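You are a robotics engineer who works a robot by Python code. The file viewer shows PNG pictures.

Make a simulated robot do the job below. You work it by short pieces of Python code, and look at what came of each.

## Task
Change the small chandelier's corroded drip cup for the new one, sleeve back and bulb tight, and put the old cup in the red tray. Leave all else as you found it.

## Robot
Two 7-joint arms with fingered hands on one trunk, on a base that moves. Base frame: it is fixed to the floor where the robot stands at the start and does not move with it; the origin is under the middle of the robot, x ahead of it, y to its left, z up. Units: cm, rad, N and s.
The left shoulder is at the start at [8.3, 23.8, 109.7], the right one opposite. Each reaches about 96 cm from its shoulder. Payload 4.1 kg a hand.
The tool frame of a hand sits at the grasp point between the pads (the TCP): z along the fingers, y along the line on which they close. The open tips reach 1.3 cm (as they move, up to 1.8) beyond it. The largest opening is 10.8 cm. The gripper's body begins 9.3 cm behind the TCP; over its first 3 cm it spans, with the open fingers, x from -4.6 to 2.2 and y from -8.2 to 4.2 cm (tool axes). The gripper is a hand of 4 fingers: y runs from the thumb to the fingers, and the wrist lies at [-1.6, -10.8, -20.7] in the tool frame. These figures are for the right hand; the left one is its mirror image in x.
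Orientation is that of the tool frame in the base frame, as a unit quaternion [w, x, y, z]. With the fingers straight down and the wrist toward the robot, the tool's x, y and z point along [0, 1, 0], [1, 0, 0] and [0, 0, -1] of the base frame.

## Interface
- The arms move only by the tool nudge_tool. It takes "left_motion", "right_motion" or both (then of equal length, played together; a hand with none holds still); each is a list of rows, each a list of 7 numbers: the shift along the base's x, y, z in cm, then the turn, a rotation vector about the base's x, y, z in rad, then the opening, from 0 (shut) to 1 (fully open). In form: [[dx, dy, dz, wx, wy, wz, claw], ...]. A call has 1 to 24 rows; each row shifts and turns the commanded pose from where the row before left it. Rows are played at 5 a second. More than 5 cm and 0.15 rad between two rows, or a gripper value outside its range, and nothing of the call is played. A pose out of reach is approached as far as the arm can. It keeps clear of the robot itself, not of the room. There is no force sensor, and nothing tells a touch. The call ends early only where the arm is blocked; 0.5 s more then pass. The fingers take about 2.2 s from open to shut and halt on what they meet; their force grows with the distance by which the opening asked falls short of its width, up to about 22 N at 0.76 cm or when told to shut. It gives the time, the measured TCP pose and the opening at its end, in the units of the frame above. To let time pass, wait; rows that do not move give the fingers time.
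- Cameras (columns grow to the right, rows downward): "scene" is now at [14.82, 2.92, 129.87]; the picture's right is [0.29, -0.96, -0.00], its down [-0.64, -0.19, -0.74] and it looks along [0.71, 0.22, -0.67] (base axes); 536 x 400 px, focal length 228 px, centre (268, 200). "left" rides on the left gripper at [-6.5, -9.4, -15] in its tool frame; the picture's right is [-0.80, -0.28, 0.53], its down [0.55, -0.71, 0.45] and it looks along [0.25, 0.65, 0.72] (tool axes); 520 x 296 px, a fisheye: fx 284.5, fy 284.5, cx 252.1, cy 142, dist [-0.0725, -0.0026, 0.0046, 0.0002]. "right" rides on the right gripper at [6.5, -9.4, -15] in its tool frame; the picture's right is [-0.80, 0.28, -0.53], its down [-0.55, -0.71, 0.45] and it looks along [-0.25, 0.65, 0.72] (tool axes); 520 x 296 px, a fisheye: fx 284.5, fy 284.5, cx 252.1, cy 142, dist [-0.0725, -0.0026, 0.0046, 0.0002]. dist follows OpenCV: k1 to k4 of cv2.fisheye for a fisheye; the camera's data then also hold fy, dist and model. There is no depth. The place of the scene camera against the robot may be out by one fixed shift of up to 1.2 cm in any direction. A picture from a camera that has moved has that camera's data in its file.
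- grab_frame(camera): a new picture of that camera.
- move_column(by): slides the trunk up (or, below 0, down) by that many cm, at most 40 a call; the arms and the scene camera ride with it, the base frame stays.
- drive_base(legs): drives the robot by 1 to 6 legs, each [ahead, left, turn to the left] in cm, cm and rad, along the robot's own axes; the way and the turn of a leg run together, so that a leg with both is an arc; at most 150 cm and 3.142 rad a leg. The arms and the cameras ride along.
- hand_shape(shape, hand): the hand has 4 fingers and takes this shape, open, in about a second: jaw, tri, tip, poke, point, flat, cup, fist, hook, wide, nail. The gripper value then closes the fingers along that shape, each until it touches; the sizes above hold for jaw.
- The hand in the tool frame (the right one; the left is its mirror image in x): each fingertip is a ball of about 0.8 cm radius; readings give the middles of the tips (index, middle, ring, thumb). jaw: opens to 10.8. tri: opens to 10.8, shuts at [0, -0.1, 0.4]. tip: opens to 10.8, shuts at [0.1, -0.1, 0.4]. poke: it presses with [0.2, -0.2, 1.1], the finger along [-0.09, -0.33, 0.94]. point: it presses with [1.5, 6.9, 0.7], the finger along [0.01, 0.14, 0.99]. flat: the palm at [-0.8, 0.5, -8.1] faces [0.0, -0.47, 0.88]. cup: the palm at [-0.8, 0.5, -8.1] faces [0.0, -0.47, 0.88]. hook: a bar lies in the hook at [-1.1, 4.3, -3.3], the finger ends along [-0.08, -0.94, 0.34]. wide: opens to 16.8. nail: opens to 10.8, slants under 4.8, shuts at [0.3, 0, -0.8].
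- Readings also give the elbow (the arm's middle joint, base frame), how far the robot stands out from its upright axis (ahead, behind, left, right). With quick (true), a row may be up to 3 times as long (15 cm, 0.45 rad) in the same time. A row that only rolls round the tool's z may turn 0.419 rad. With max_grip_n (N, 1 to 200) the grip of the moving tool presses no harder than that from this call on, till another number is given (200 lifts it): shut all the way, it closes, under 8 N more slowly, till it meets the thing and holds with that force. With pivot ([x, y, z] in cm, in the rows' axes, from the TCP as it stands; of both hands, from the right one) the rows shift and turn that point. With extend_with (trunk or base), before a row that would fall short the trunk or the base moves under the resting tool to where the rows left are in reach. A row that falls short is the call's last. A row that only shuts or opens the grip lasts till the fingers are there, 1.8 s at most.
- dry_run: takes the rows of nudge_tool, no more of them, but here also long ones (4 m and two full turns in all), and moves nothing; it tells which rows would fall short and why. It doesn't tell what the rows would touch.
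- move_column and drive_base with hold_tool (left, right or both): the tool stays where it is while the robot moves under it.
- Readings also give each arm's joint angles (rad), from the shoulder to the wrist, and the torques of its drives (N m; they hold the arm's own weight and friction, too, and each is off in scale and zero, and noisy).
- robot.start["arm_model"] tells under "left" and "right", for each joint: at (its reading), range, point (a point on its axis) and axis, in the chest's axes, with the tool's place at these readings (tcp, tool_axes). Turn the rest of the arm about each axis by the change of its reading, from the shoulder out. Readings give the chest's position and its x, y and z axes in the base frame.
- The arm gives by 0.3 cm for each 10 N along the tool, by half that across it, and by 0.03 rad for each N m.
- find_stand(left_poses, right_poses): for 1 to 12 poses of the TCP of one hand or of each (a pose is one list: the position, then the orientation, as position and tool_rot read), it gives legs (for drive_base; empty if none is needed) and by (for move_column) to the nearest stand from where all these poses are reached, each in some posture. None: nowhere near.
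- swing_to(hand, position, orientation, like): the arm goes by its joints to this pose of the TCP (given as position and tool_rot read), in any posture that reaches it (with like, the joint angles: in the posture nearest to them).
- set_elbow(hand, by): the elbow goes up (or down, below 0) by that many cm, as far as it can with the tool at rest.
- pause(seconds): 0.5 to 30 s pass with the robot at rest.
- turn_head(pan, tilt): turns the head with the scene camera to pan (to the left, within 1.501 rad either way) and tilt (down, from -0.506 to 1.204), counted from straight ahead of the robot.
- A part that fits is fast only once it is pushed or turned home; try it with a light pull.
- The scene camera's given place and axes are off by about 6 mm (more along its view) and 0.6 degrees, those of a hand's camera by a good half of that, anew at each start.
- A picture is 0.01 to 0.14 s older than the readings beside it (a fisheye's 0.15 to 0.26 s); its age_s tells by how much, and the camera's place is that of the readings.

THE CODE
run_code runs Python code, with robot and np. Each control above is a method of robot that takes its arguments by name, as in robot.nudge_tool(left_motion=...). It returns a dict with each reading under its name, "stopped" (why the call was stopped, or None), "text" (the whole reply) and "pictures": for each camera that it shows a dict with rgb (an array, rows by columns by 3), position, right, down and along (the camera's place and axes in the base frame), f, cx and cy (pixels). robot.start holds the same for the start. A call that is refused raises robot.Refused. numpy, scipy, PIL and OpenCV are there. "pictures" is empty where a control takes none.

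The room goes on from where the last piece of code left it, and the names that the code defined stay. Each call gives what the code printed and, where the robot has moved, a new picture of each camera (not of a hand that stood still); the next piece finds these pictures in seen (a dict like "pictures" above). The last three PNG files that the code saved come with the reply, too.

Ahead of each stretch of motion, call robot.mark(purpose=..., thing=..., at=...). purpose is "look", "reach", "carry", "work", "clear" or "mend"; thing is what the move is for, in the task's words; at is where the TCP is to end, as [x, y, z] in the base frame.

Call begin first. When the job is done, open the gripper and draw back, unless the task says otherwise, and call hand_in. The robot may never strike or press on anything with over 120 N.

Request:
begin()

```text
The code runs in /workdir/runs/start0.
clock: 0.0
left_position: [57.08, 35.87, 98.46]
left_tool_rot: [0.0, 0.707, 0.707, -0.001]
left_gripper_width: 10.72
left_shape: jaw
left_fingertips: [[-0.92, 6.15, 0.36], [0.97, 6.18, 0.37], [2.88, 6.21, -0.07], [0.79, -6.04, 0.26]]
left_joint angles: [0.614, 1.213, -0.209, 2.292, 1.084, -1.658, 0.904]
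left_joint torques: [14.49, 14.25, 9.04, 0.0, -1.23, 0.49, 0.2]
left_elbow: [24.37, 57.57, 101.63]
right_position: [64.93, -17.77, 104.14]
right_tool_rot: [-0.001, 0.707, 0.708, -0.001]
right_gripper_width: 10.77
right_shape: jaw
right_fingertips: [[0.9, 6.02, 0.36], [-1.02, 6.22, 0.41], [-2.87, 6.17, -0.03], [-0.67, -6.09, 0.26]]
right_joint angles: [1.145, 0.819, -0.583, 2.065, 0.953, -1.897, 1.103]
right_joint torques: [27.99, 12.39, 10.17, 2.56, -1.99, 0.71, 0.14]
right_elbow: [41.13, -44.0, 104.34]
trunk travel left (down, up): [-60.0, 34.0]
robot x, y, heading: [-0.08, 0.19, 0.002]
stands out: [73.2, 28.9, 65.9, 51.7]
chest position: [0.47, 0.15, 109.32]
chest axes: [[1.0, 0.0, -0.004], [0.0, 1.0, -0.0008], [0.004, 0.0008, 1.0]]
head pan, tilt: [0.293, 0.728]
at 0 s; pictures: scene, right, left
```

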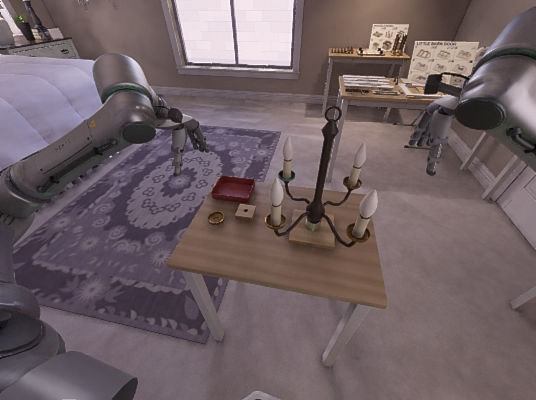

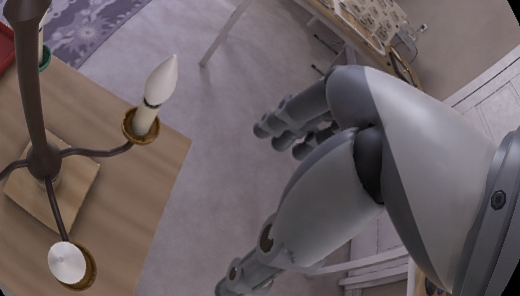

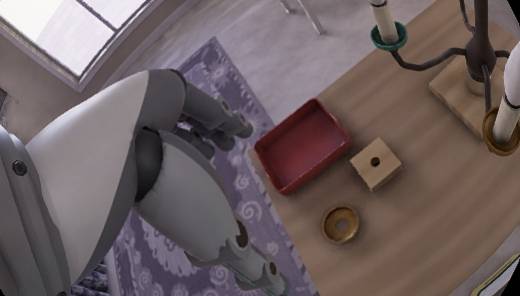

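```python
from PIL import Image
import cv2, json
print(robot.start.keys())
P=robot.start['pictures']
for k,p in P.items():
    print(k,{a:(b if a!='rgb' else b.shape) for a,b in p.items()})
print(robot.start['arm_model'])
def up(p,box,s,name):
    im=Image.fromarray(p['rgb'] if isinstance(p,dict) else p).crop(box)
    im=im.resize((im.width*s,im.height*s),Image.BICUBIC); im.save(name)
up(P['scene'],(190,95,400,275),5,'a.png')
up(P['left'],(240,0,520,296),4,'b.png')
up(P['right'],(0,0,240,296),4,'c.png')
```

```text
dict_keys(['stopped', 'text', 'clock', 'left_position', 'left_tool_rot', 'left_gripper_width', 'left_shape', 'left_fingertips', 'left_joint angles', 'left_joint torques', 'left_elbow', 'right_position', 'right_tool_rot', 'right_gripper_width', 'right_shape', 'right_fingertips', 'right_joint angles', 'right_joint torques', 'right_elbow', 'trunk travel left (down, up)', 'robot x, y, heading', 'stands out', 'chest position', 'chest axes', 'head pan, tilt', 'pictures', 'arm_model'])
scene {'position': array([ 14.82,   2.92, 129.87]), 'right': array([ 2.895e-01, -9.572e-01, -4.000e-04]), 'down': array([-0.6392, -0.193 , -0.7444]), 'along': array([ 0.7125,  0.2158, -0.6677]), 'f': 227.9, 'cx': 268.0, 'cy': 200.0, 'age_s': 0.024, 'rgb': (400, 536, 3)}
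right {'position': array([ 55.6 , -11.05, 119.38]), 'right': array([ 0.2824, -0.7976,  0.533 ]), 'down': array([-0.7067, -0.5487, -0.4466]), 'along': array([ 0.6486, -0.2506, -0.7186]), 'f': 284.5, 'cx': 252.1, 'cy': 142.0, 'fy': 284.5, 'dist': array([-0.0725, -0.0026,  0.0046,  0.0002]), 'model': 'fisheye', 'age_s': 0.244, 'rgb': (296, 520, 3)}
left {'position': array([ 47.83,  29.34, 113.43]), 'right': array([-0.2839, -0.7983, -0.5311]), 'down': array([-0.7063,  0.5488, -0.4473]), 'along': array([ 0.6486,  0.2481, -0.7196]), 'f': 284.5, 'cx': 252.1, 'cy': 142.0, 'fy': 284.5, 'dist': array([-0.0725, -0.0026,  0.0046,  0.0002]), 'model': 'fisheye', 'age_s': 0.187, 'rgb': (296, 520, 3)}
{'left': {'at': [0.61366, 1.21231, -0.20874, 2.29179, 1.0835, -1.65719, 0.90356], 'range': [[-1.15192, 2.96706], [-0.40143, 2.56563], [-2.56563, 2.56563], [0.03491, 2.51327], [-2.86234, 2.86234], [-2.00713, 2.00713], [-3.00197, 3.00197]], 'point': [[6.57, 16.48, 0.07], [7.82, 23.72, 0.46], [11.87, 34.1, -2.32], [24.16, 57.54, -7.62], [31.48, 50.89, -2.74], [45.36, 37.34, 10.3], [48.7, 37.34, 5.93]], 'axis': [[0.0012, -0.9551, -0.2963], [0.8153, -0.1706, 0.5533], [-0.3533, -0.9036, 0.2421], [0.2797, -0.349, -0.8944], [-0.4373, 0.7831, -0.4423], [-0.6242, -0.6183, -0.4776], [-0.6073, -0.0006, 0.7945]], 'slides': [False, False, False, False, False, False, False], 'tcp': [56.32, 35.74, -10.32], 'tool_axes': [[0.0002, 1.0, 0.0009], [1.0, -0.0002, 0.0069], [0.0069, 0.0009, -1.0]]}, 'right': {'at': [1.14494, 0.81856, -0.58381, 2.06472, 0.95347, -1.8963, 1.10287], 'range': [[-1.15192, 2.96706], [-0.40143, 2.56563], [-2.56563, 2.56563], [0.03491, 2.51327], [-2.86234, 2.86234], [-2.00713, 2.00713], [-3.00197, 3.00197]], 'point': [[6.57, -16.65, 0.04], [8.54, -23.63, 1.27], [17.63, -30.29, -0.96], [40.72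, -43.77, -4.64], [45.34, -35.48, 0.97], [53.23, -19.45, 16.04], [56.57, -19.45, 11.67]], 'axis': [[-0.0012, -0.9556, 0.2948], [-0.4097, -0.2684, -0.8718], [0.7917, -0.5794, -0.1936], [-0.1523, -0.4941, 0.8559], [0.1455, 0.8454, 0.5139], [0.7089, -0.4514, 0.5419], [0.6073, 0.0002, -0.7944]], 'slides': [False, False, False, False, False, False, False], 'tcp': [64.19, -17.82, -4.58], 'tool_axes': [[0.0003, 1.0, 0.0004], [1.0, -0.0003, 0.0069], [0.0069, 0.0004, -1.0]]}}
at 0 s; pictures: a.png, b.png, c.png
```

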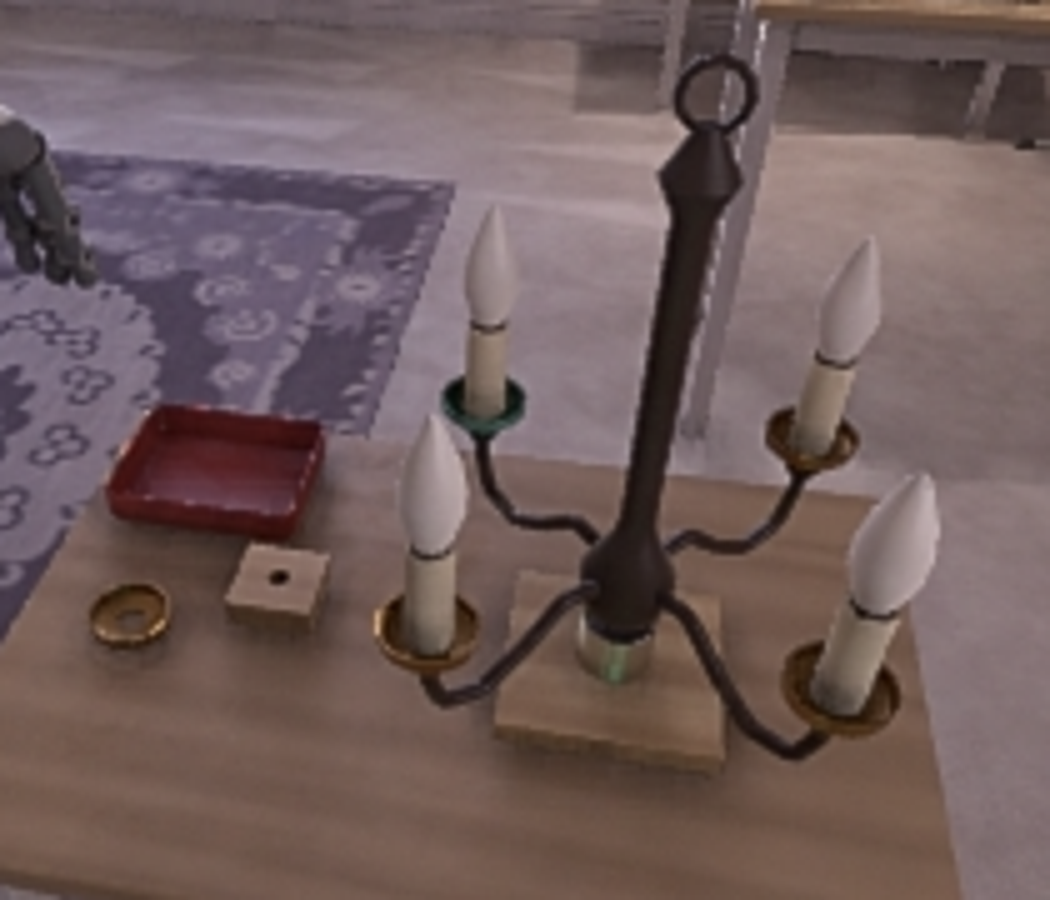

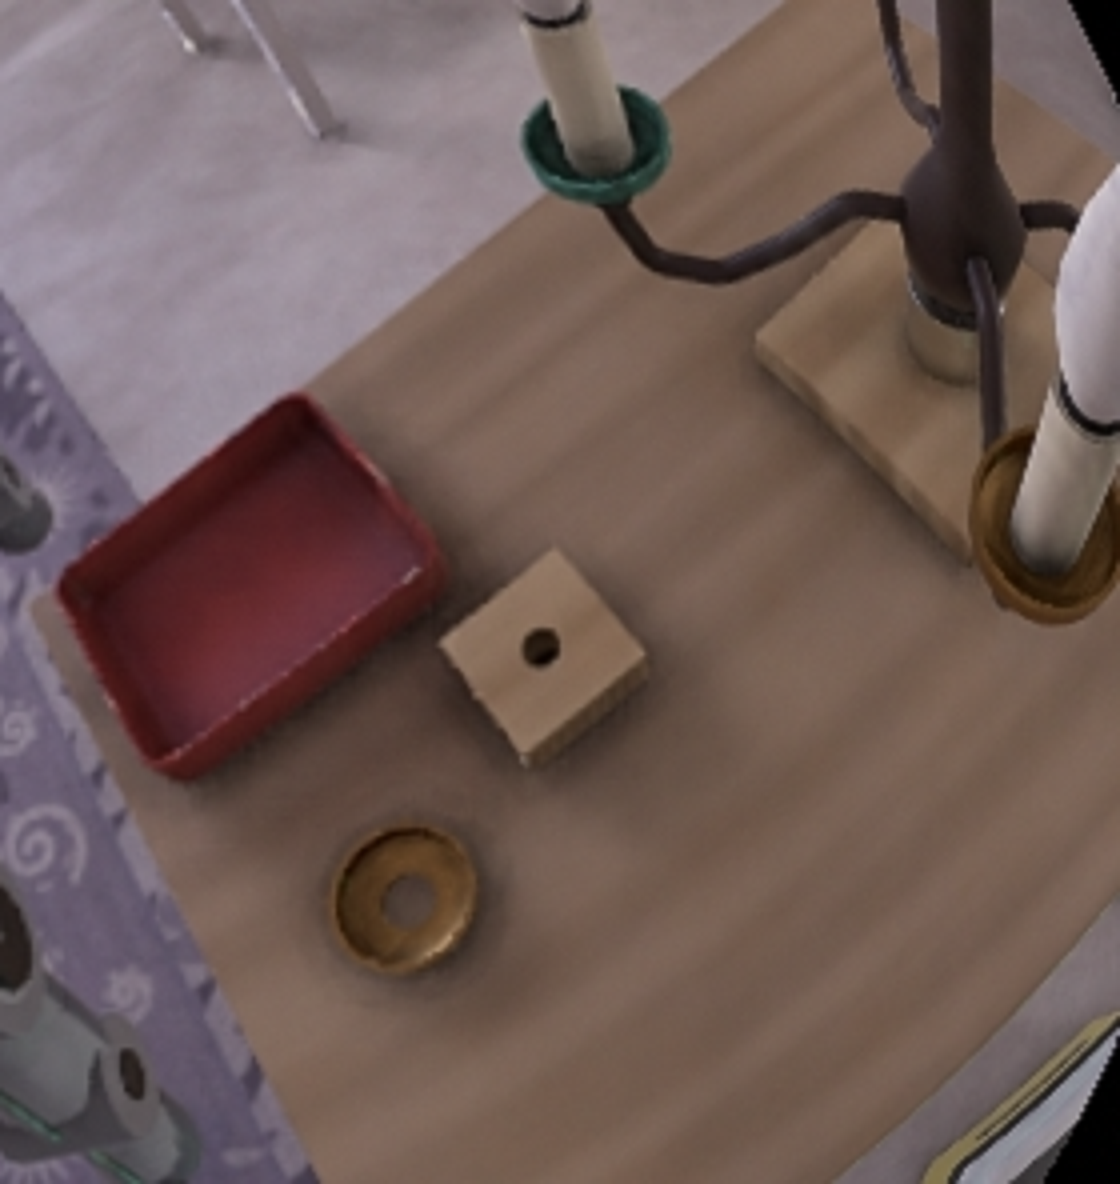

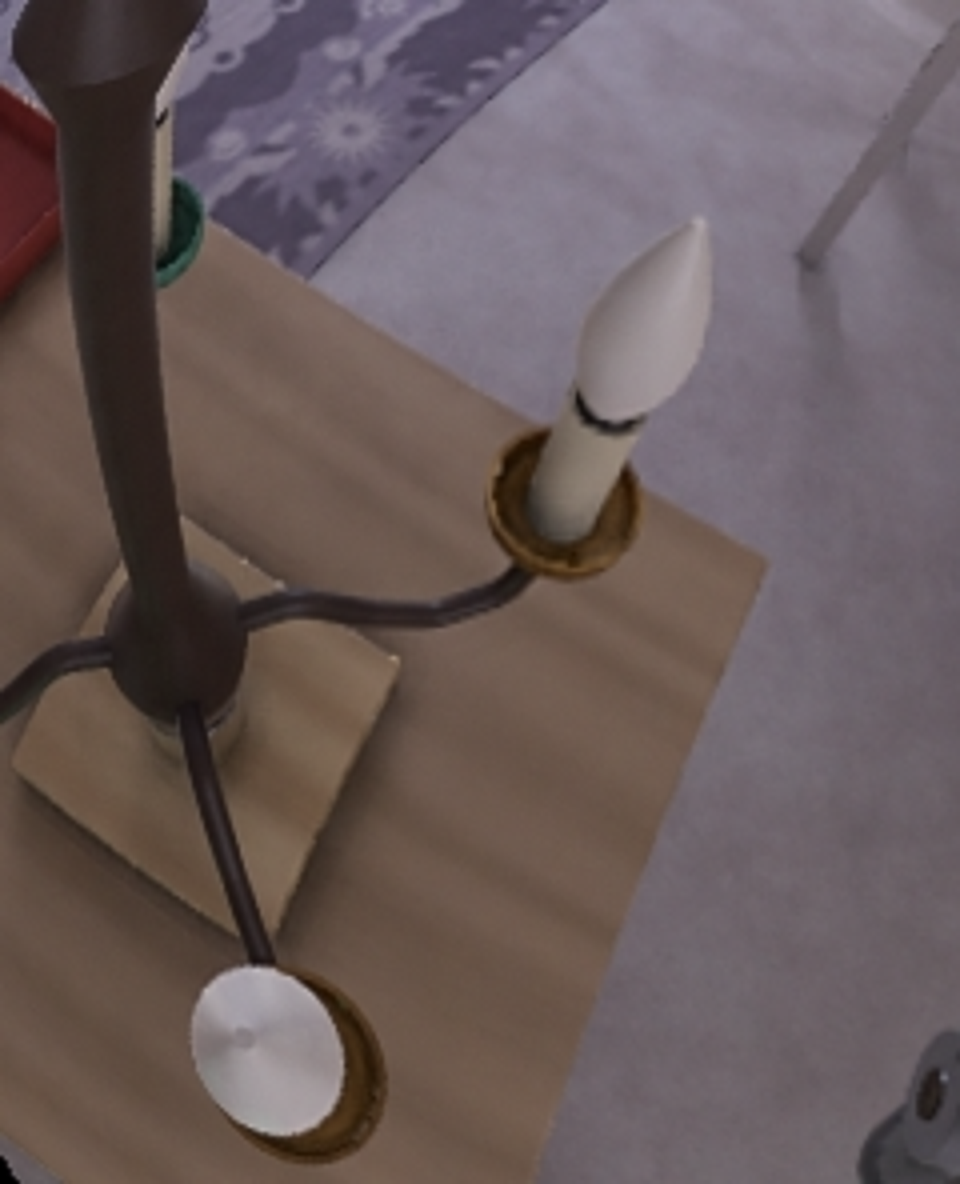

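```python
from scipy.spatial.transform import Rotation as Rot
from scipy.optimize import least_squares
def ray(p,uv):
    u,v=uv
    if p.get('model')=='fisheye':
        K=np.array([[p['f'],0,p['cx']],[0,p['fy'],p['cy']],[0,0,1.]])
        x,y=(u-p['cx'])/p['f'],(v-p['cy'])/p['fy']
        rd=np.hypot(x,y); th=rd; k=p['dist']
        for _ in range(20):
            f=th*(1+k[0]*th**2+k[1]*th**4+k[2]*th**6+k[3]*th**8)-rd
            th-=f/(1+3*k[0]*th**2+5*k[1]*th**4+7*k[2]*th**6+9*k[3]*th**8)
        d=np.array([x/rd*np.sin(th),y/rd*np.sin(th),np.cos(th)])
    else:
        d=np.array([(u-p['cx'])/p['f'],(v-p['cy'])/p['f'],1.]); d/=np.linalg.norm(d)
    R=np.array([p['right'],p['down'],p['along']]).T
    return np.array(p['position'],float),R@d
def proj(p,X):
    X=np.atleast_2d(np.array(X,float))
    R=np.array([p['right'],p['down'],p['along']])
    c=(X-p['position'])@R.T
    if p.get('model')=='fisheye':
        r=np.hypot(c[:,0],c[:,1])+1e-12; th=np.arctan2(r,c[:,2]); k=p['dist']
        rd=th*(1+k[0]*th**2+k[1]*th**4+k[2]*th**6+k[3]*th**8)
        return np.stack([p['cx']+p['f']*rd*c[:,0]/r,p['cy']+p['fy']*rd*c[:,1]/r],1)
    return np.stack([p['cx']+p['f']*c[:,0]/c[:,2],p['cy']+p['f']*c[:,1]/c[:,2]],1)
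def tri(*obs):
    A=np.zeros((3,3));b=np.zeros(3);rs=[]
    for p,uv in obs:
        o,d=ray(p,uv);M=np.eye(3)-np.outer(d,d);A+=M;b+=M@o;rs.append((o,M))
    X=np.linalg.solve(A,b)
    return X.round(2),[round(float(np.linalg.norm(M@(X-o))),2) for o,M in rs]
def onz(p,uv,z):
    o,d=ray(p,uv);return (o+d*(z-o[2])/d[2]).round(2)
S0,L0,R0=P['scene'],P['left'],P['right']
s=lambda x,y:(S0,(190+x/5-.5,95+y/5-.5))
l=lambda x,y:(L0,(240+x/4-.5,y/4-.5))
r=lambda x,y:(R0,(x/4-.5,y/4-.5))
print('hole',tri(s(279,577),l(540,647)))
print('newcup',tri(s(130,612),l(404,896)))
print('green cup',tri(s(484,400),l(596,140)))
print('green ring',tri(s(488,324),l(554,10)))
print('FR tip',tri(s(872,237),r(699,217)))
print('NR tip',tri(s(924,475),r(243,1037)))
print('FR cup',tri(s(812,436),r(563,498)))
print('NL cup',tri(s(427,627),l(1055,522)))
print('table FR',tri(s(880,497),r(767,560)))
print('stand NL',tri(s(496,703),l(975,545),r(13,762)))
print('stand FL',tri(s(517,572),l(757,340),r(183,515)))
print('stand FR',tri(s(720,595),r(398,657)))
print('hub',tri(s(627,572),l(963,222),r(176,643)))
print('block corners',tri(s(250,545),l(442,645)),tri(s(329,554),l(556,549)),tri(s(312,610),l(645,657)),tri(s(226,600),l(526,755)))
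print('tray',tri(s(155,407),l(58,580)),tri(s(325,422),l(298,393)),tri(s(298,512),l(440,558)),tri(s(108,490),l(165,768)))
```

```text
hole (array([65.17, 26.18, 76.1 ]), [0.03, 0.03])
newcup (array([60.23, 34.92, 75.03]), [0.02, 0.02])
green cup (array([73.81, 14.68, 87.04]), [0.1, 0.1])
green ring (array([73.76, 14.7 , 92.76]), [0.06, 0.06])
FR tip (array([78.17, -6.1 , 99.24]), [0.35, 0.35])
NR tip (array([ 55.57,  -8.05, 100.2 ]), [0.65, 0.65])
FR cup (array([76.85, -6.16, 86.25]), [0.49, 0.49])
NL cup (array([53.52, 12.86, 87.16]), [0.09, 0.09])
table FR (array([ 88.74, -14.25,  73.45]), [0.83, 0.83])
stand NL (array([57.86,  9.28, 75.99]), [0.91, 0.46, 0.84])
stand FL (array([71.73, 10.26, 74.13]), [1.0, 0.36, 0.76])
stand FR (array([72.53, -2.86, 75.4 ]), [0.43, 0.43])
hub (array([64.99,  3.23, 82.46]), [0.64, 0.22, 0.54])
block corners (array([67.47, 29.21, 76.18]), [0.03, 0.03]) (array([67.99, 23.59, 76.37]), [0.04, 0.04]) (array([62.54, 23.04, 76.28]), [0.23, 0.23]) (array([61.89, 28.64, 76.35]), [0.05, 0.05])
tray (array([79.64, 41.88, 77.06]), [0.26, 0.26]) (array([80.91, 28.42, 77.27]), [0.13, 0.13]) (array([70.83, 27.23, 76.55]), [0.45, 0.45]) (array([68.69, 40.47, 77.46]), [0.02, 0.02])
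at 0 s; pictures: none, as the robot has not moved
```

```python
from PIL import ImageDraw
def crop(p,box,s,name=None,pts=None,grid=10,gain=1.0,lines=None):
    rgb=p['rgb'] if isinstance(p,dict) else p
    rgb=np.clip(rgb.astype(float)*gain,0,255).astype(np.uint8)
    im=Image.fromarray(rgb).crop(box)
    im=im.resize((im.width*s,im.height*s),Image.BICUBIC)
    d=ImageDraw.Draw(im)
    T=lambda u,v:((u-box[0]+.5)*s,(v-box[1]+.5)*s)
    if grid:
        for u in range((box[0]//grid+1)*grid,box[2],grid):
            x,_=T(u,0); d.line([(x,0),(x,8)],fill=(255,255,0)); d.text((x+2,8),str(u),fill=(255,255,0))
        for v in range((box[1]//grid+1)*grid,box[3],grid):
            _,y=T(0,v); d.line([(0,y),(8,y)],fill=(255,255,0)); d.text((10,y-5),str(v),fill=(255,255,0))
    if pts is not None:
        for u,v in pts:
            x,y=T(u,v); d.ellipse([x-1.5,y-1.5,x+1.5,y+1.5],fill=(0,255,255))
    if name: im.save(name)
    return im
def circ(c,r,n=24):
    a=np.linspace(0,2*np.pi,n,endpoint=False); return np.array(c,float)+np.stack([r*np.cos(a),r*np.sin(a),0*a],1)
def side(ims,name):
    W=sum(i.width for i in ims);H=max(i.height for i in ims);o=Image.new('RGB',(W,H));x=0
    for i in ims:o.paste(i,(x,0));x+=i.width
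    o.save(name)
fr={c:[robot.grab_frame(camera=c) for _ in range(6)] for c in ['scene','left','right']}
print(fr['left'][0].keys())
def avg(c,fs):
    p=dict(fs[0]['pictures'][c]); p['rgb']=np.mean([f['pictures'][c]['rgb'].astype(float) for f in fs],0).round().astype(np.uint8); return p
S0,L0,R0=[avg(c,fr[c]) for c in ['scene','left','right']]
print([np.abs(fr[c][0]['pictures'][c]['rgb'].astype(int)-fr[c][1]['pictures'][c]['rgb']).mean() for c in fr])
side([crop(S0,(270,128,305,190),14,gain=1.3),crop(L0,(360,0,420,62),14,gain=1.3)],'a.png')
side([crop(L0,(315,195,370,255),12,gain=1.5),crop(L0,(345,130,410,195),11,gain=1.3)],'b.png')
crop(R0,(110,45,190,155),9,'c.png',gain=1.4)
# stem height
for uv in [(333.5,106),(333,113.5),(330,131)]:
    o,d=ray(S0,uv); t=np.dot(np.array([65,3.3])-o[:2],d[:2])/np.dot(d[:2],d[:2]); print(o+t*d)
for uv in [(167,264),(386,306),(255,180)]: print(onz(S0,uv,73.5))
```

```text
dict_keys(['stopped', 'text', 'taken', 'pictures'])
[np.float64(0.7985136815920398), np.float64(15.113461538461538), np.float64(4.53888167013167)]
[ 64.98886033   3.88133961 112.78418963]
[ 64.99387657   3.69594914 111.24116346]
[ 64.99544276   3.62454974 107.3278536 ]
[40.85 40.59 73.5 ]
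[ 46.23 -17.62  73.5 ]
[85.2  29.81 73.5 ]
at 0 s; pictures: a.png, b.png, c.png
```

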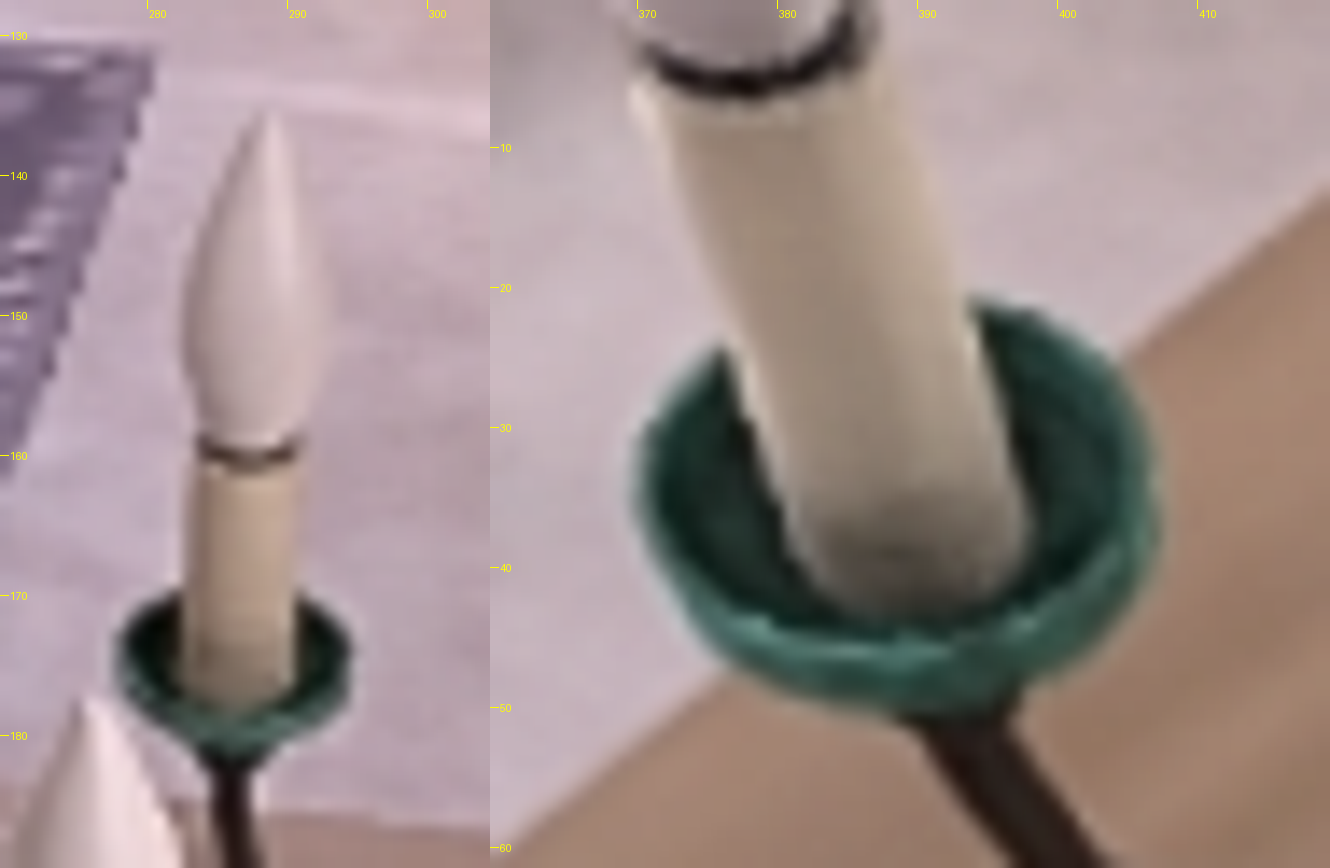

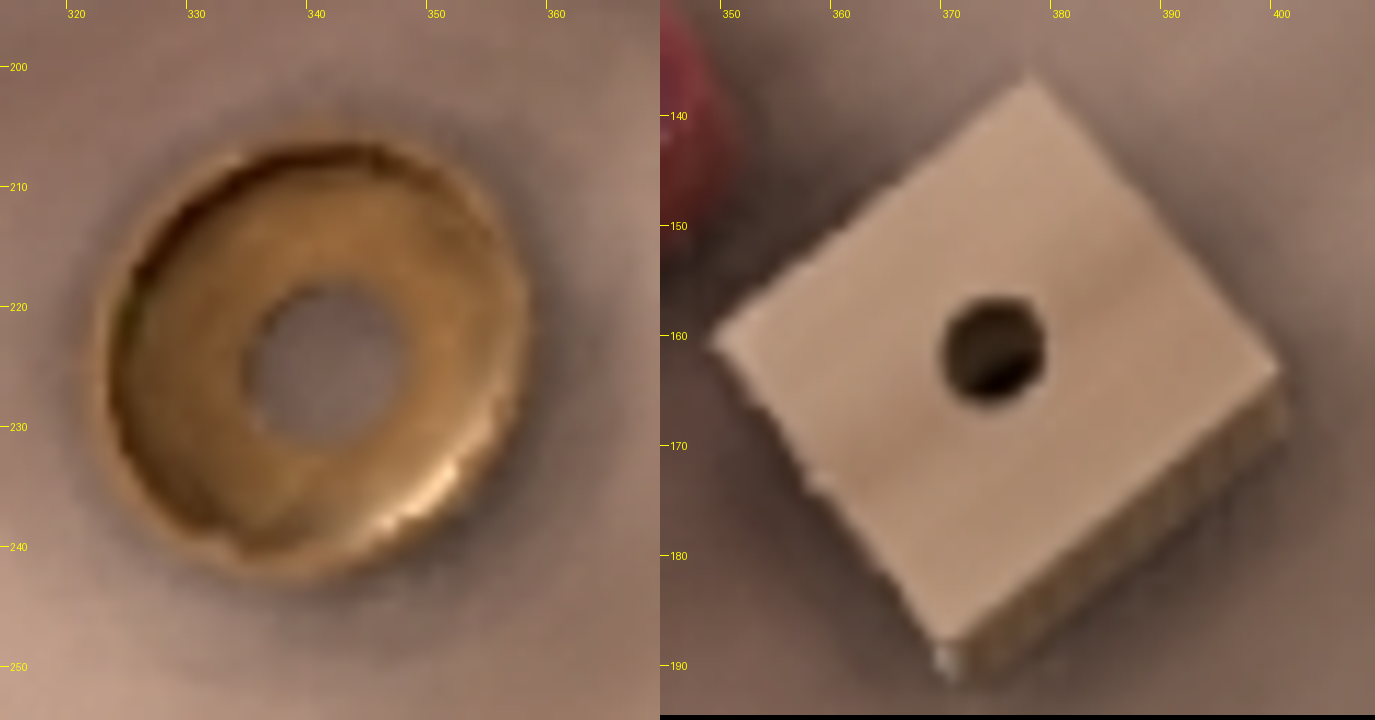

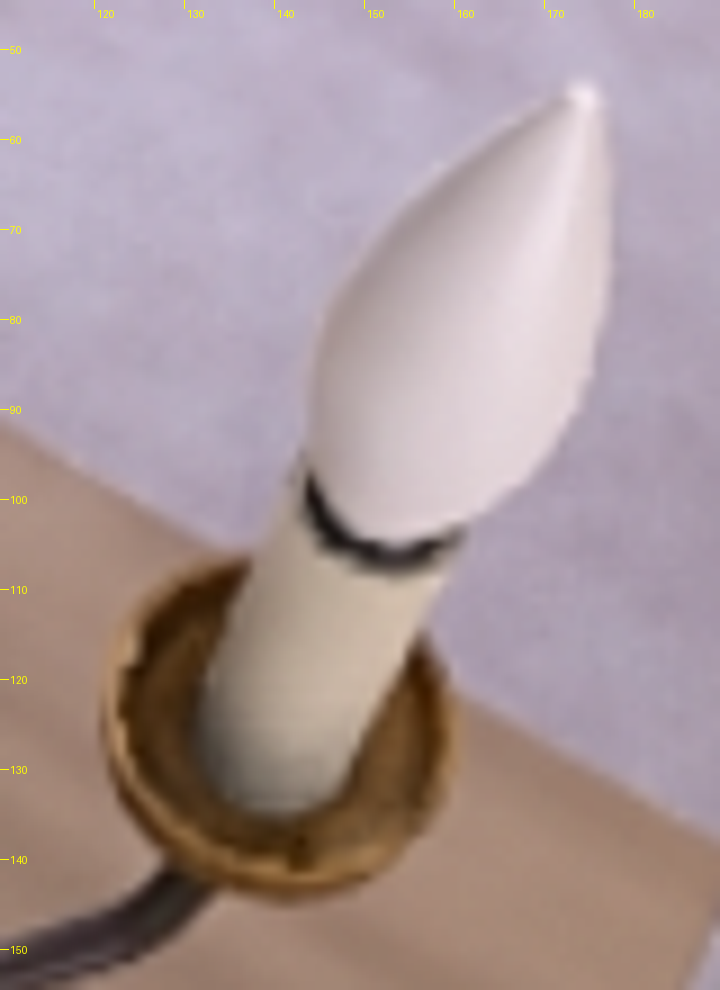

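```python
def online(p,uv,xy):
    o,d=ray(p,uv); t=np.dot(np.array(xy)-o[:2],d[:2])/np.dot(d[:2],d[:2]); return (o+t*d).round(2)
for n,uv in dict(tip=(288.8,135),wide=(287.8,150),ring=(287.2,158.5),cup=(286.3,174)).items(): print(n,online(S0,uv,(73.8,14.7)))
Rdown=np.array([[0,1,0],[1,0,0],[0,0,-1.]]).T
def Rpsi(deg): return Rot.from_euler('z',deg,degrees=True).as_matrix()@Rdown
def q2R(q): return Rot.from_quat([q[1],q[2],q[3],q[0]]).as_matrix()
def R2q(R):
    x,y,z,w=Rot.from_matrix(R).as_quat(); return [w,x,y,z]
st=robot.start
p0=np.array(st['left_position'])
for psi in [-90,-150,-180]:
    rows=[list(np.array([73.8,14.7,106])-p0)+[0,0,np.radians(-90),0.6],[0,0,-10.5,0,0,0,.6]]
    n=int((-90-psi)/10)
    rows+=[[0,0,0,0,0,np.radians(-10),.6]]*n
    print(psi,robot.dry_run(left_motion=rows)['text'])
```

```text
tip [ 73.81  14.67 100.71]
wide [73.8  14.68 95.98]
ring [73.8  14.69 93.08]
cup [73.81 14.66 87.36]
-90 every row is in reach
left fingertips at the last pose, as now bent (base frame): [[72.8, 8.5, 95.2], [74.7, 8.4, 95.2], [76.5, 8.4, 95.6], [74.4, 20.7, 95.4]]
-150 left hand would fall short: row 7, 8 (row 7: joint 6 at its end (1 is at the shoulder); short by 0.1 cm and 0.175 rad; no clear posture reaches the last pose from here; it does with the base 10.0 cm ahead and 0.0 to the left; it does with the tool turned by [0.262, -0.454, 0.0] rad about the base axes; with extend_with the robot looks for a place from which the rows are in reach)
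left fingertips at the last pose, as now bent (base frame): [[68.0, 12.4, 95.2], [68.8, 10.7, 95.2], [69.7, 9.1, 95.6], [79.3, 17.1, 95.4]]
-180 left hand would fall short: row 7, 8, 9, 10, 11 (row 7: joint 6 at its end (1 is at the shoulder); short by 0.1 cm and 0.175 rad; no clear posture reaches the last pose from here; it does with the base 10.0 cm ahead and 0.0 to the left; it does with the tool turned by [0.0, -0.524, 0.0] rad about the base axes; with extend_with the robot looks for a place from which the rows are in reach)
left fingertips at the last pose, as now bent (base frame): [[67.6, 15.5, 95.2], [67.5, 13.6, 95.2], [67.5, 11.8, 95.6], [79.8, 13.9, 95.4]]
at 0 s; pictures: scene
```

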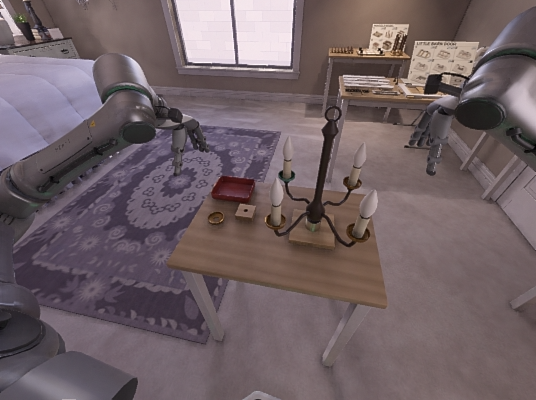

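```python
AM=st['arm_model']['left']
def fk(q,chest=np.array(st['chest position']),CA=np.array(st['chest axes']).T,M=AM):
    R=np.eye(3);t=np.zeros(3);pts=[]
    for i in range(7):
        a=np.array(M['axis'][i]);p=np.array(M['point'][i])
        pts.append(R@p+t)
        Ri=Rot.from_rotvec(a/np.linalg.norm(a)*(q[i]-M['at'][i])).as_matrix()
        t=t+R@(p-Ri@p);R=R@Ri
    return chest+CA@(R@np.array(M['tcp'])+t),CA@R@np.array(M['tool_axes']).T,[chest+CA@x for x in pts]
print(fk(st['left_joint angles'])[:2])
rng=np.array(AM['range'])
def ik(p,R,q0,chest):
    def f(q):
        P_,R_,_=fk(q,chest); return np.r_[P_-p,30*Rot.from_matrix(R_@R.T).as_rotvec(),0.05*(q-q0)]
    s_=least_squares(f,np.clip(q0,rng[:,0]+.06,rng[:,1]-.06),bounds=(rng[:,0]+.05,rng[:,1]-.05)); return s_.x,np.linalg.norm(s_.fun[:6])
np.set_printoptions(precision=2,suppress=True,linewidth=160)
for dx,dy,dz in [(8,0,0),(10,0,0),(10,0,8)]:
    ch=np.array(st['chest position'])+[dx,dy,dz]; q=np.array(st['left_joint angles']); print(dx,dy,dz)
    for psi in [-30,-60,-90,-120,-150,-180,-200]:
        q,e=ik(np.array([73.8,14.7,96]),Rpsi(psi),q,ch); print(psi,q,round(e,2),fk(q,ch)[2][3])
print(robot.find_stand(left_poses=[[73.8,14.7,96]+R2q(Rpsi(a)) for a in (-30,-90,-150,-180)]+[[65.2,26.2,79]+R2q(Rpsi(-90)),[60.2,34.9,74.5]+R2q(Rpsi(-90)),[75,34.5,76]+R2q(Rpsi(-90)),[73.8,14.7,106]+R2q(Rpsi(-150))])['text'])
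for z in (15,25,35): print(onz(S0,(260,391),z))
for uv in [(221,341),(328,366)]: print('leg foot',onz(S0,uv,0))
```

```text
(array([56.72960039, 35.89922407, 98.75333506]), array([[-3.38693242e-04,  1.00002915e+00,  2.28820521e-03],
       [ 1.00000034e+00,  3.46197072e-04,  8.37067832e-04],
       [ 8.34894483e-04,  2.28867283e-03, -1.00002956e+00]]))
8 0 0
-30 [ 0.98  0.78 -0.57  2.01  1.01 -1.57  0.59] 0.0 [47.1  44.26 98.51]
-60 [ 0.98  0.76 -0.47  1.86  1.35 -1.52 -0.01] 0.0 [47.44 43.88 98.74]
-90 [ 1.06  0.69 -0.42  1.63  1.62 -1.69 -0.57] 0.0 [ 49.61  41.   100.02]
-120 [ 1.18  0.6  -0.43  1.37  1.77 -1.95 -1.06] 0.0 [ 52.27  36.63 102.52]
-150 [ 1.47  0.67 -0.99  1.12  2.14 -1.96 -1.67] 0.0 [ 53.89  34.73 112.76]
-180 [ 1.78  0.57 -1.64  0.98  2.41 -1.96 -2.36] 0.0 [ 54.11  27.81 121.37]
-200 [ 1.87  0.52 -1.81  1.03  2.39 -1.96 -2.71] 0.0 [ 53.74  25.1  123.49]
10 0 0
-30 [ 0.95  0.8  -0.56  2.08  1.02 -1.59  0.63] 0.0 [48.43 45.04 98.22]
-60 [ 0.96  0.78 -0.45  1.94  1.35 -1.53  0.04] 0.0 [48.64 44.79 98.3 ]
-90 [ 1.02  0.71 -0.4   1.72  1.64 -1.68 -0.52] 0.0 [50.77 42.07 99.3 ]
-120 [ 1.13  0.62 -0.42  1.47  1.8  -1.94 -1.  ] 0.0 [ 53.49  37.91 101.44]
-150 [ 1.41  0.7  -0.91  1.26  2.12 -1.96 -1.58] 0.0 [ 55.26  36.67 111.17]
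-180 [ 1.72  0.65 -1.49  1.14  2.35 -1.96 -2.23] 0.0 [ 55.8   31.21 120.27]
-200 [ 1.83  0.6  -1.69  1.18  2.33 -1.96 -2.59] 0.0 [ 55.54  28.27 123.17]
10 0 8
-30 [ 0.82  0.77 -0.63  2.08  0.88 -1.47  0.6 ] 0.0 [ 45.84  45.38 101.6 ]
-60 [ 0.84  0.78 -0.54  1.94  1.26 -1.4  -0.02] 0.0 [ 46.26  45.62 102.64]
-90 [ 0.92  0.72 -0.49  1.73  1.58 -1.56 -0.6 ] 0.0 [ 48.74  43.09 103.91]
-120 [ 1.04  0.63 -0.52  1.48  1.75 -1.83 -1.1 ] 0.0 [ 51.93  39.   106.08]
-150 [ 1.24  0.63 -0.8   1.28  1.94 -1.96 -1.61] 0.0 [ 54.77  36.26 112.25]
-180 [ 1.5   0.61 -1.3   1.19  2.13 -1.96 -2.18] 0.0 [ 56.53  32.45 120.35]
-200 [ 1.61  0.58 -1.49  1.22  2.12 -1.96 -2.51] 0.0 [ 56.83  30.13 123.35]
legs: [[22.5, 7.5, 0.0]]
by: 0.0
[29.64 10.72 15.  ]
[28.35 10.04 25.  ]
[27.06  9.36 35.  ]
leg foot [44.44 36.74  0.  ]
leg foot [ 49.5  -16.05   0.  ]
at 0 s; pictures: scene
```

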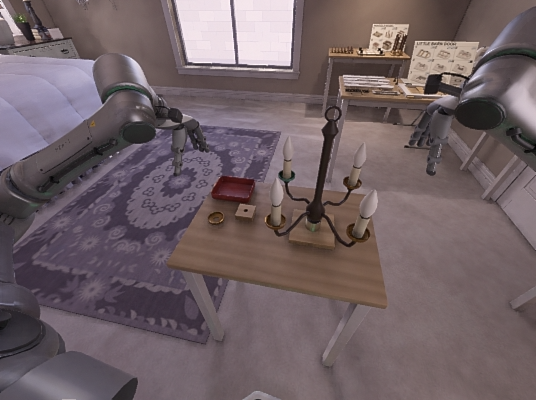

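```python
robot.mark(purpose="reach",thing="bulb over the corroded drip cup",at=[73.8,14.7,96])
r=robot.drive_base(legs=[[10,0,0]]); print(r['text'])
r=robot.hand_shape(shape='tri',hand='left'); print(r['text'])
last=r
def shot(c,n=3):
    return avg(c,[robot.grab_frame(camera=c) for _ in range(n)])
S1,L1,R1=shot('scene'),shot('left'),shot('right')
```

```text
clock: 1.9
left_position: [67.01, 36.02, 98.48]
left_tool_rot: [0.001, 0.706, 0.708, -0.001]
left_gripper_width: 10.72
left_shape: jaw
left_fingertips: [[-0.92, 6.15, 0.36], [0.97, 6.18, 0.37], [2.88, 6.21, -0.07], [0.79, -6.04, 0.26]]
left_joint angles: [0.614, 1.213, -0.208, 2.292, 1.086, -1.658, 0.904]
left_joint torques: [14.36, 14.36, 8.88, -0.18, -1.28, 0.55, 0.16]
left_elbow: [34.7, 57.93, 101.41]
right_position: [74.94, -17.62, 104.22]
right_tool_rot: [-0.001, 0.706, 0.708, -0.001]
right_gripper_width: 10.77
right_shape: jaw
right_fingertips: [[0.9, 6.02, 0.36], [-1.02, 6.22, 0.41], [-2.87, 6.17, -0.03], [-0.67, -6.09, 0.26]]
right_joint angles: [1.145, 0.819, -0.585, 2.065, 0.955, -1.897, 1.103]
right_joint torques: [27.57, 12.55, 10.16, 2.01, -1.96, 0.81, 0.1]
right_elbow: [51.2, -43.82, 104.82]
trunk travel left (down, up): [-60.0, 34.0]
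robot x, y, heading: [10.09, 0.09, -0.0]
stands out: [73.1, 28.9, 65.9, 51.7]
chest position: [10.38, 0.21, 109.36]
chest axes: [[1.0, 0.0013, -0.0036], [-0.0013, 1.0, -0.0008], [0.0036, 0.0008, 1.0]]
head pan, tilt: [0.293, 0.728]
clock: 2.8
left_position: [67.05, 36.02, 98.44]
left_tool_rot: [0.001, 0.706, 0.708, -0.001]
left_gripper_width: 10.52
left_shape: tri
left_fingertips: [[-1.02, 6.1, 0.38], [0.97, 6.18, 0.37], [2.8, -0.71, -5.82], [0.79, -6.04, 0.26]]
left_joint angles: [0.614, 1.213, -0.209, 2.292, 1.084, -1.658, 0.904]
left_joint torques: [14.77, 14.57, 9.28, 0.2, -1.27, 0.49, 0.12]
left_elbow: [34.33, 57.77, 101.49]
right_position: [74.99, -17.62, 104.18]
right_tool_rot: [-0.001, 0.706, 0.708, -0.001]
right_gripper_width: 10.77
right_shape: jaw
right_fingertips: [[0.9, 6.02, 0.36], [-1.02, 6.22, 0.41], [-2.87, 6.17, -0.03], [-0.67, -6.09, 0.26]]
right_joint angles: [1.145, 0.819, -0.585, 2.065, 0.955, -1.897, 1.103]
right_joint torques: [27.71, 11.63, 10.8, 2.15, -1.74, 0.72, 0.19]
right_elbow: [51.03, -43.69, 104.46]
trunk travel left (down, up): [-60.0, 34.0]
robot x, y, heading: [10.08, 0.09, -0.0]
stands out: [73.2, 28.9, 65.9, 51.7]
chest position: [10.41, 0.21, 109.36]
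chest axes: [[1.0, 0.0013, -0.004], [-0.0013, 1.0, -0.0008], [0.004, 0.0008, 1.0]]
head pan, tilt: [0.293, 0.728]
at 3 s; pictures: scene, right, left
```

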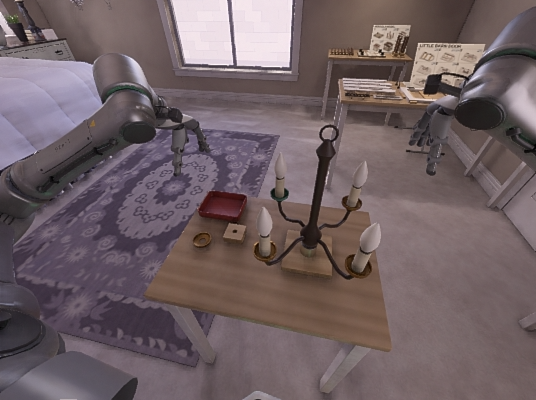

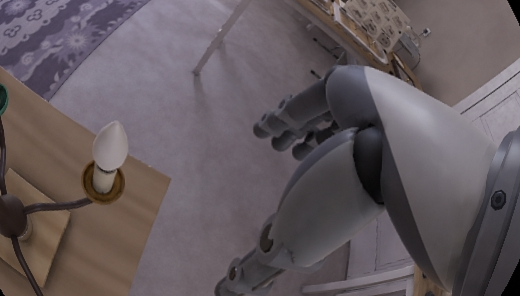

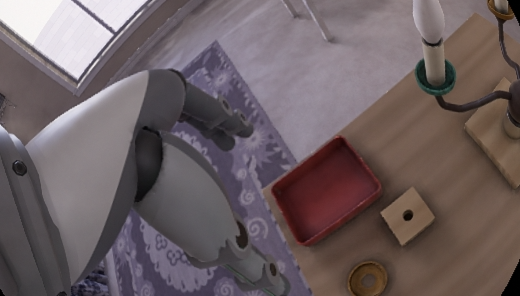

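```python
from scipy.spatial.transform import Slerp
class C: pass
cur=C(); cur.p=np.array([67.03,36.02,98.46]); cur.R=Rpsi(0.1); cur.g=1.0
log=[]
def brief(r):
    R=q2R(r['left_tool_rot']); e=Rot.from_matrix(R@Rdown.T).as_euler('xyz',degrees=True)
    print('t',r['clock'],'stop',r['stopped'],'p',r['left_position'],'eul',e.round(1),'cmd',cur.p.round(2),'w',r['left_gripper_width'])
    print('   tips',r['left_fingertips'],'q',r['left_joint angles'],'tau',r['left_joint torques'])
def path_rows(p,R,g=None,via=None,vmax=4.0,wmax=0.14,nmin=1,gspan=(0,1),rspan=(0,1),ease=True):
    p=np.array(p,float); g=cur.g if g is None else g
    ctrl=[cur.p]+([np.array(v,float) for v in via] if via is not None else [])+[p]
    def bez(t):
        c=[x.copy() for x in ctrl]
        while len(c)>1:c=[a*(1-t)+b*t for a,b in zip(c,c[1:])]
        return c[0]
    tt=np.linspace(0,1,200); pts=np.array([bez(t) for t in tt]); L=np.r_[0,np.cumsum(np.linalg.norm(np.diff(pts,axis=0),axis=1))]
    rv=Rot.from_matrix(R@cur.R.T).as_rotvec()
    sp=lambda s_,a:np.clip((s_-a[0])/(a[1]-a[0]),0,1)
    for n in range(nmin,25):
        u=np.linspace(0,1,n+1)
        if ease and n>=4:
            w=np.minimum(1,np.minimum(np.arange(1,n+1),np.arange(n,0,-1))/2.2); u=np.r_[0,np.cumsum(w)]/w.sum()
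        X=np.array([bez(np.interp(s_*L[-1],L,tt)) if L[-1]>1e-6 else p for s_ in u]); X[-1]=p
        a=sp(u,rspan); G=cur.g+(g-cur.g)*sp(u,gspan)
        rows=np.c_[np.diff(X,axis=0),np.diff(a)[:,None]*rv,G[1:]]
        if np.linalg.norm(rows[:,:3],axis=1).max()<=vmax and np.linalg.norm(rows[:,3:6],axis=1).max()<=wmax: return rows
    raise Exception('too long')
def play(rows,**kw):
    global last
    rows=np.array(rows,float)
    r=robot.nudge_tool(left_motion=rows.tolist(),**kw)
    for x in rows: cur.p=cur.p+x[:3]; cur.R=Rot.from_rotvec(x[3:6]).as_matrix()@cur.R; cur.g=x[6]
    last=r; log.append(r); brief(r)
    if r['stopped']: print(r['text'])
    return r
def go(p,psi=None,g=None,grip=None,**kw):
    R=cur.R if psi is None else (Rpsi(psi) if np.isscalar(psi) else psi)
    return play(path_rows(p,R,g,**kw),**({} if grip is None else dict(max_grip_n=grip)))
rows=path_rows([73.8,14.7,104],Rpsi(-90),0.6,via=[[69,30,106]])
print(len(rows),robot.dry_run(left_motion=rows.tolist())['text'])
r=play(rows); print(r['text'])
S2,L2=shot('scene'),shot('left')
crop(L2,(150,60,370,296),4,'a.png',gain=1.2)
```

```text
13 every row is in reach
left fingertips at the last pose, as now bent (base frame): [[72.7, 8.5, 103.7], [74.7, 8.4, 103.7], [76.5, 15.4, 109.9], [74.4, 20.7, 103.9]]
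t 6.5 stop None p [73.78, 14.59, 104.17] eul [ -0.1  -0.1 -90.1] cmd [ 73.8  14.7 104. ] w 6.44
   tips [[-0.97, 3.95, 0.37], [0.93, 4.03, 0.41], [2.73, -0.75, -6.04], [0.38, -4.02, 0.36]] q [1.183, 0.763, -0.401, 1.669, 1.758, -1.73, -0.449] tau [23.26, 8.78, 8.73, 1.41, -0.15, 0.61, 0.2]
clock: 6.5
left_position: [73.78, 14.59, 104.17]
left_tool_rot: [0.001, 1.0, -0.001, -0.001]
left_gripper_width: 6.44
left_shape: tri
left_fingertips: [[-0.97, 3.95, 0.37], [0.93, 4.03, 0.41], [2.73, -0.75, -6.04], [0.38, -4.02, 0.36]]
left_joint angles: [1.183, 0.763, -0.401, 1.669, 1.758, -1.73, -0.449]
left_joint torques: [23.26, 8.78, 8.73, 1.41, -0.15, 0.61, 0.2]
left_elbow: [52.39, 41.99, 105.58]
right_position: [74.81, -17.64, 104.13]
right_tool_rot: [-0.001, 0.707, 0.708, -0.001]
right_gripper_width: 10.77
right_shape: jaw
right_fingertips: [[0.9, 6.02, 0.36], [-1.02, 6.22, 0.41], [-2.87, 6.17, -0.03], [-0.67, -6.09, 0.26]]
right_joint angles: [1.145, 0.819, -0.583, 2.068, 0.955, -1.899, 1.105]
right_joint torques: [27.19, 11.67, 10.39, 1.61, -1.87, 0.71, 0.21]
right_elbow: [51.17, -43.75, 104.68]
left joints allow a turn about the tool's z of: [2.269, -4.014]
trunk travel left (down, up): [-60.0, 34.0]
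robot x, y, heading: [10.08, 0.09, -0.0]
stands out: [73.2, 28.9, 50.4, 51.8]
chest position: [10.44, -0.01, 109.31]
chest axes: [[1.0, 0.0013, -0.0048], [-0.0013, 1.0, 0.0], [0.0048, 0.0001, 1.0]]
head pan, tilt: [0.293, 0.728]
at 6 s; pictures: scene, left, a.png
```

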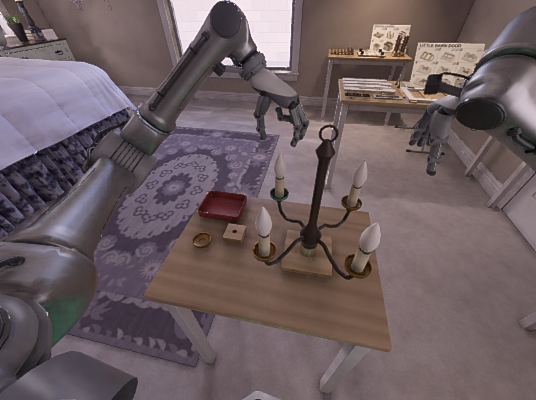

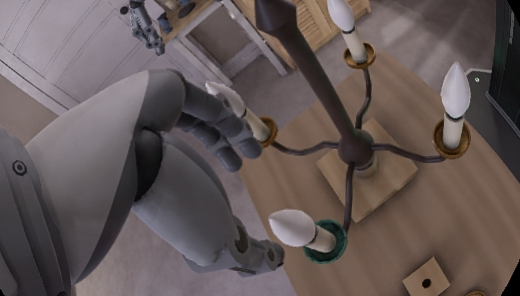

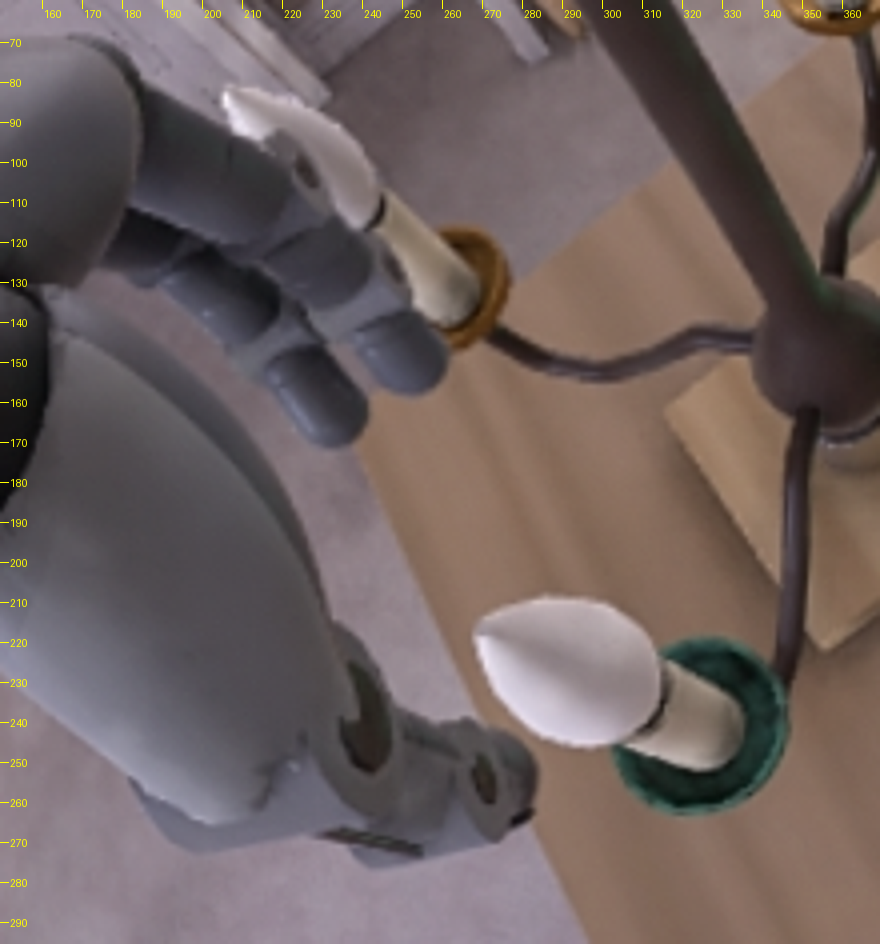

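```python
crop(L2,(260,200,355,272),12,'a.png',gain=1.2,grid=5,pts=np.r_[proj(L2,circ([73.8,14.7,87.2],2.7)),proj(L2,[[73.8,14.7,100.7]]),proj(L2,circ([73.8,14.7,93],1.2,12))])
side([crop(L1,(408,20,465,102),10,gain=1.2,grid=5,pts=proj(L1,circ([73.8,14.7,87.2],2.7))),crop(L1,(376,182,440,250),10,gain=1.2,grid=5)],'b.png')
side([crop(L2,(398,252,456,296),11,gain=1.2,grid=5),crop(L2,(425,55,480,165),9,gain=1.2,grid=5)],'c.png')
```

```text
at 6 s; pictures: a.png, b.png, c.png
```

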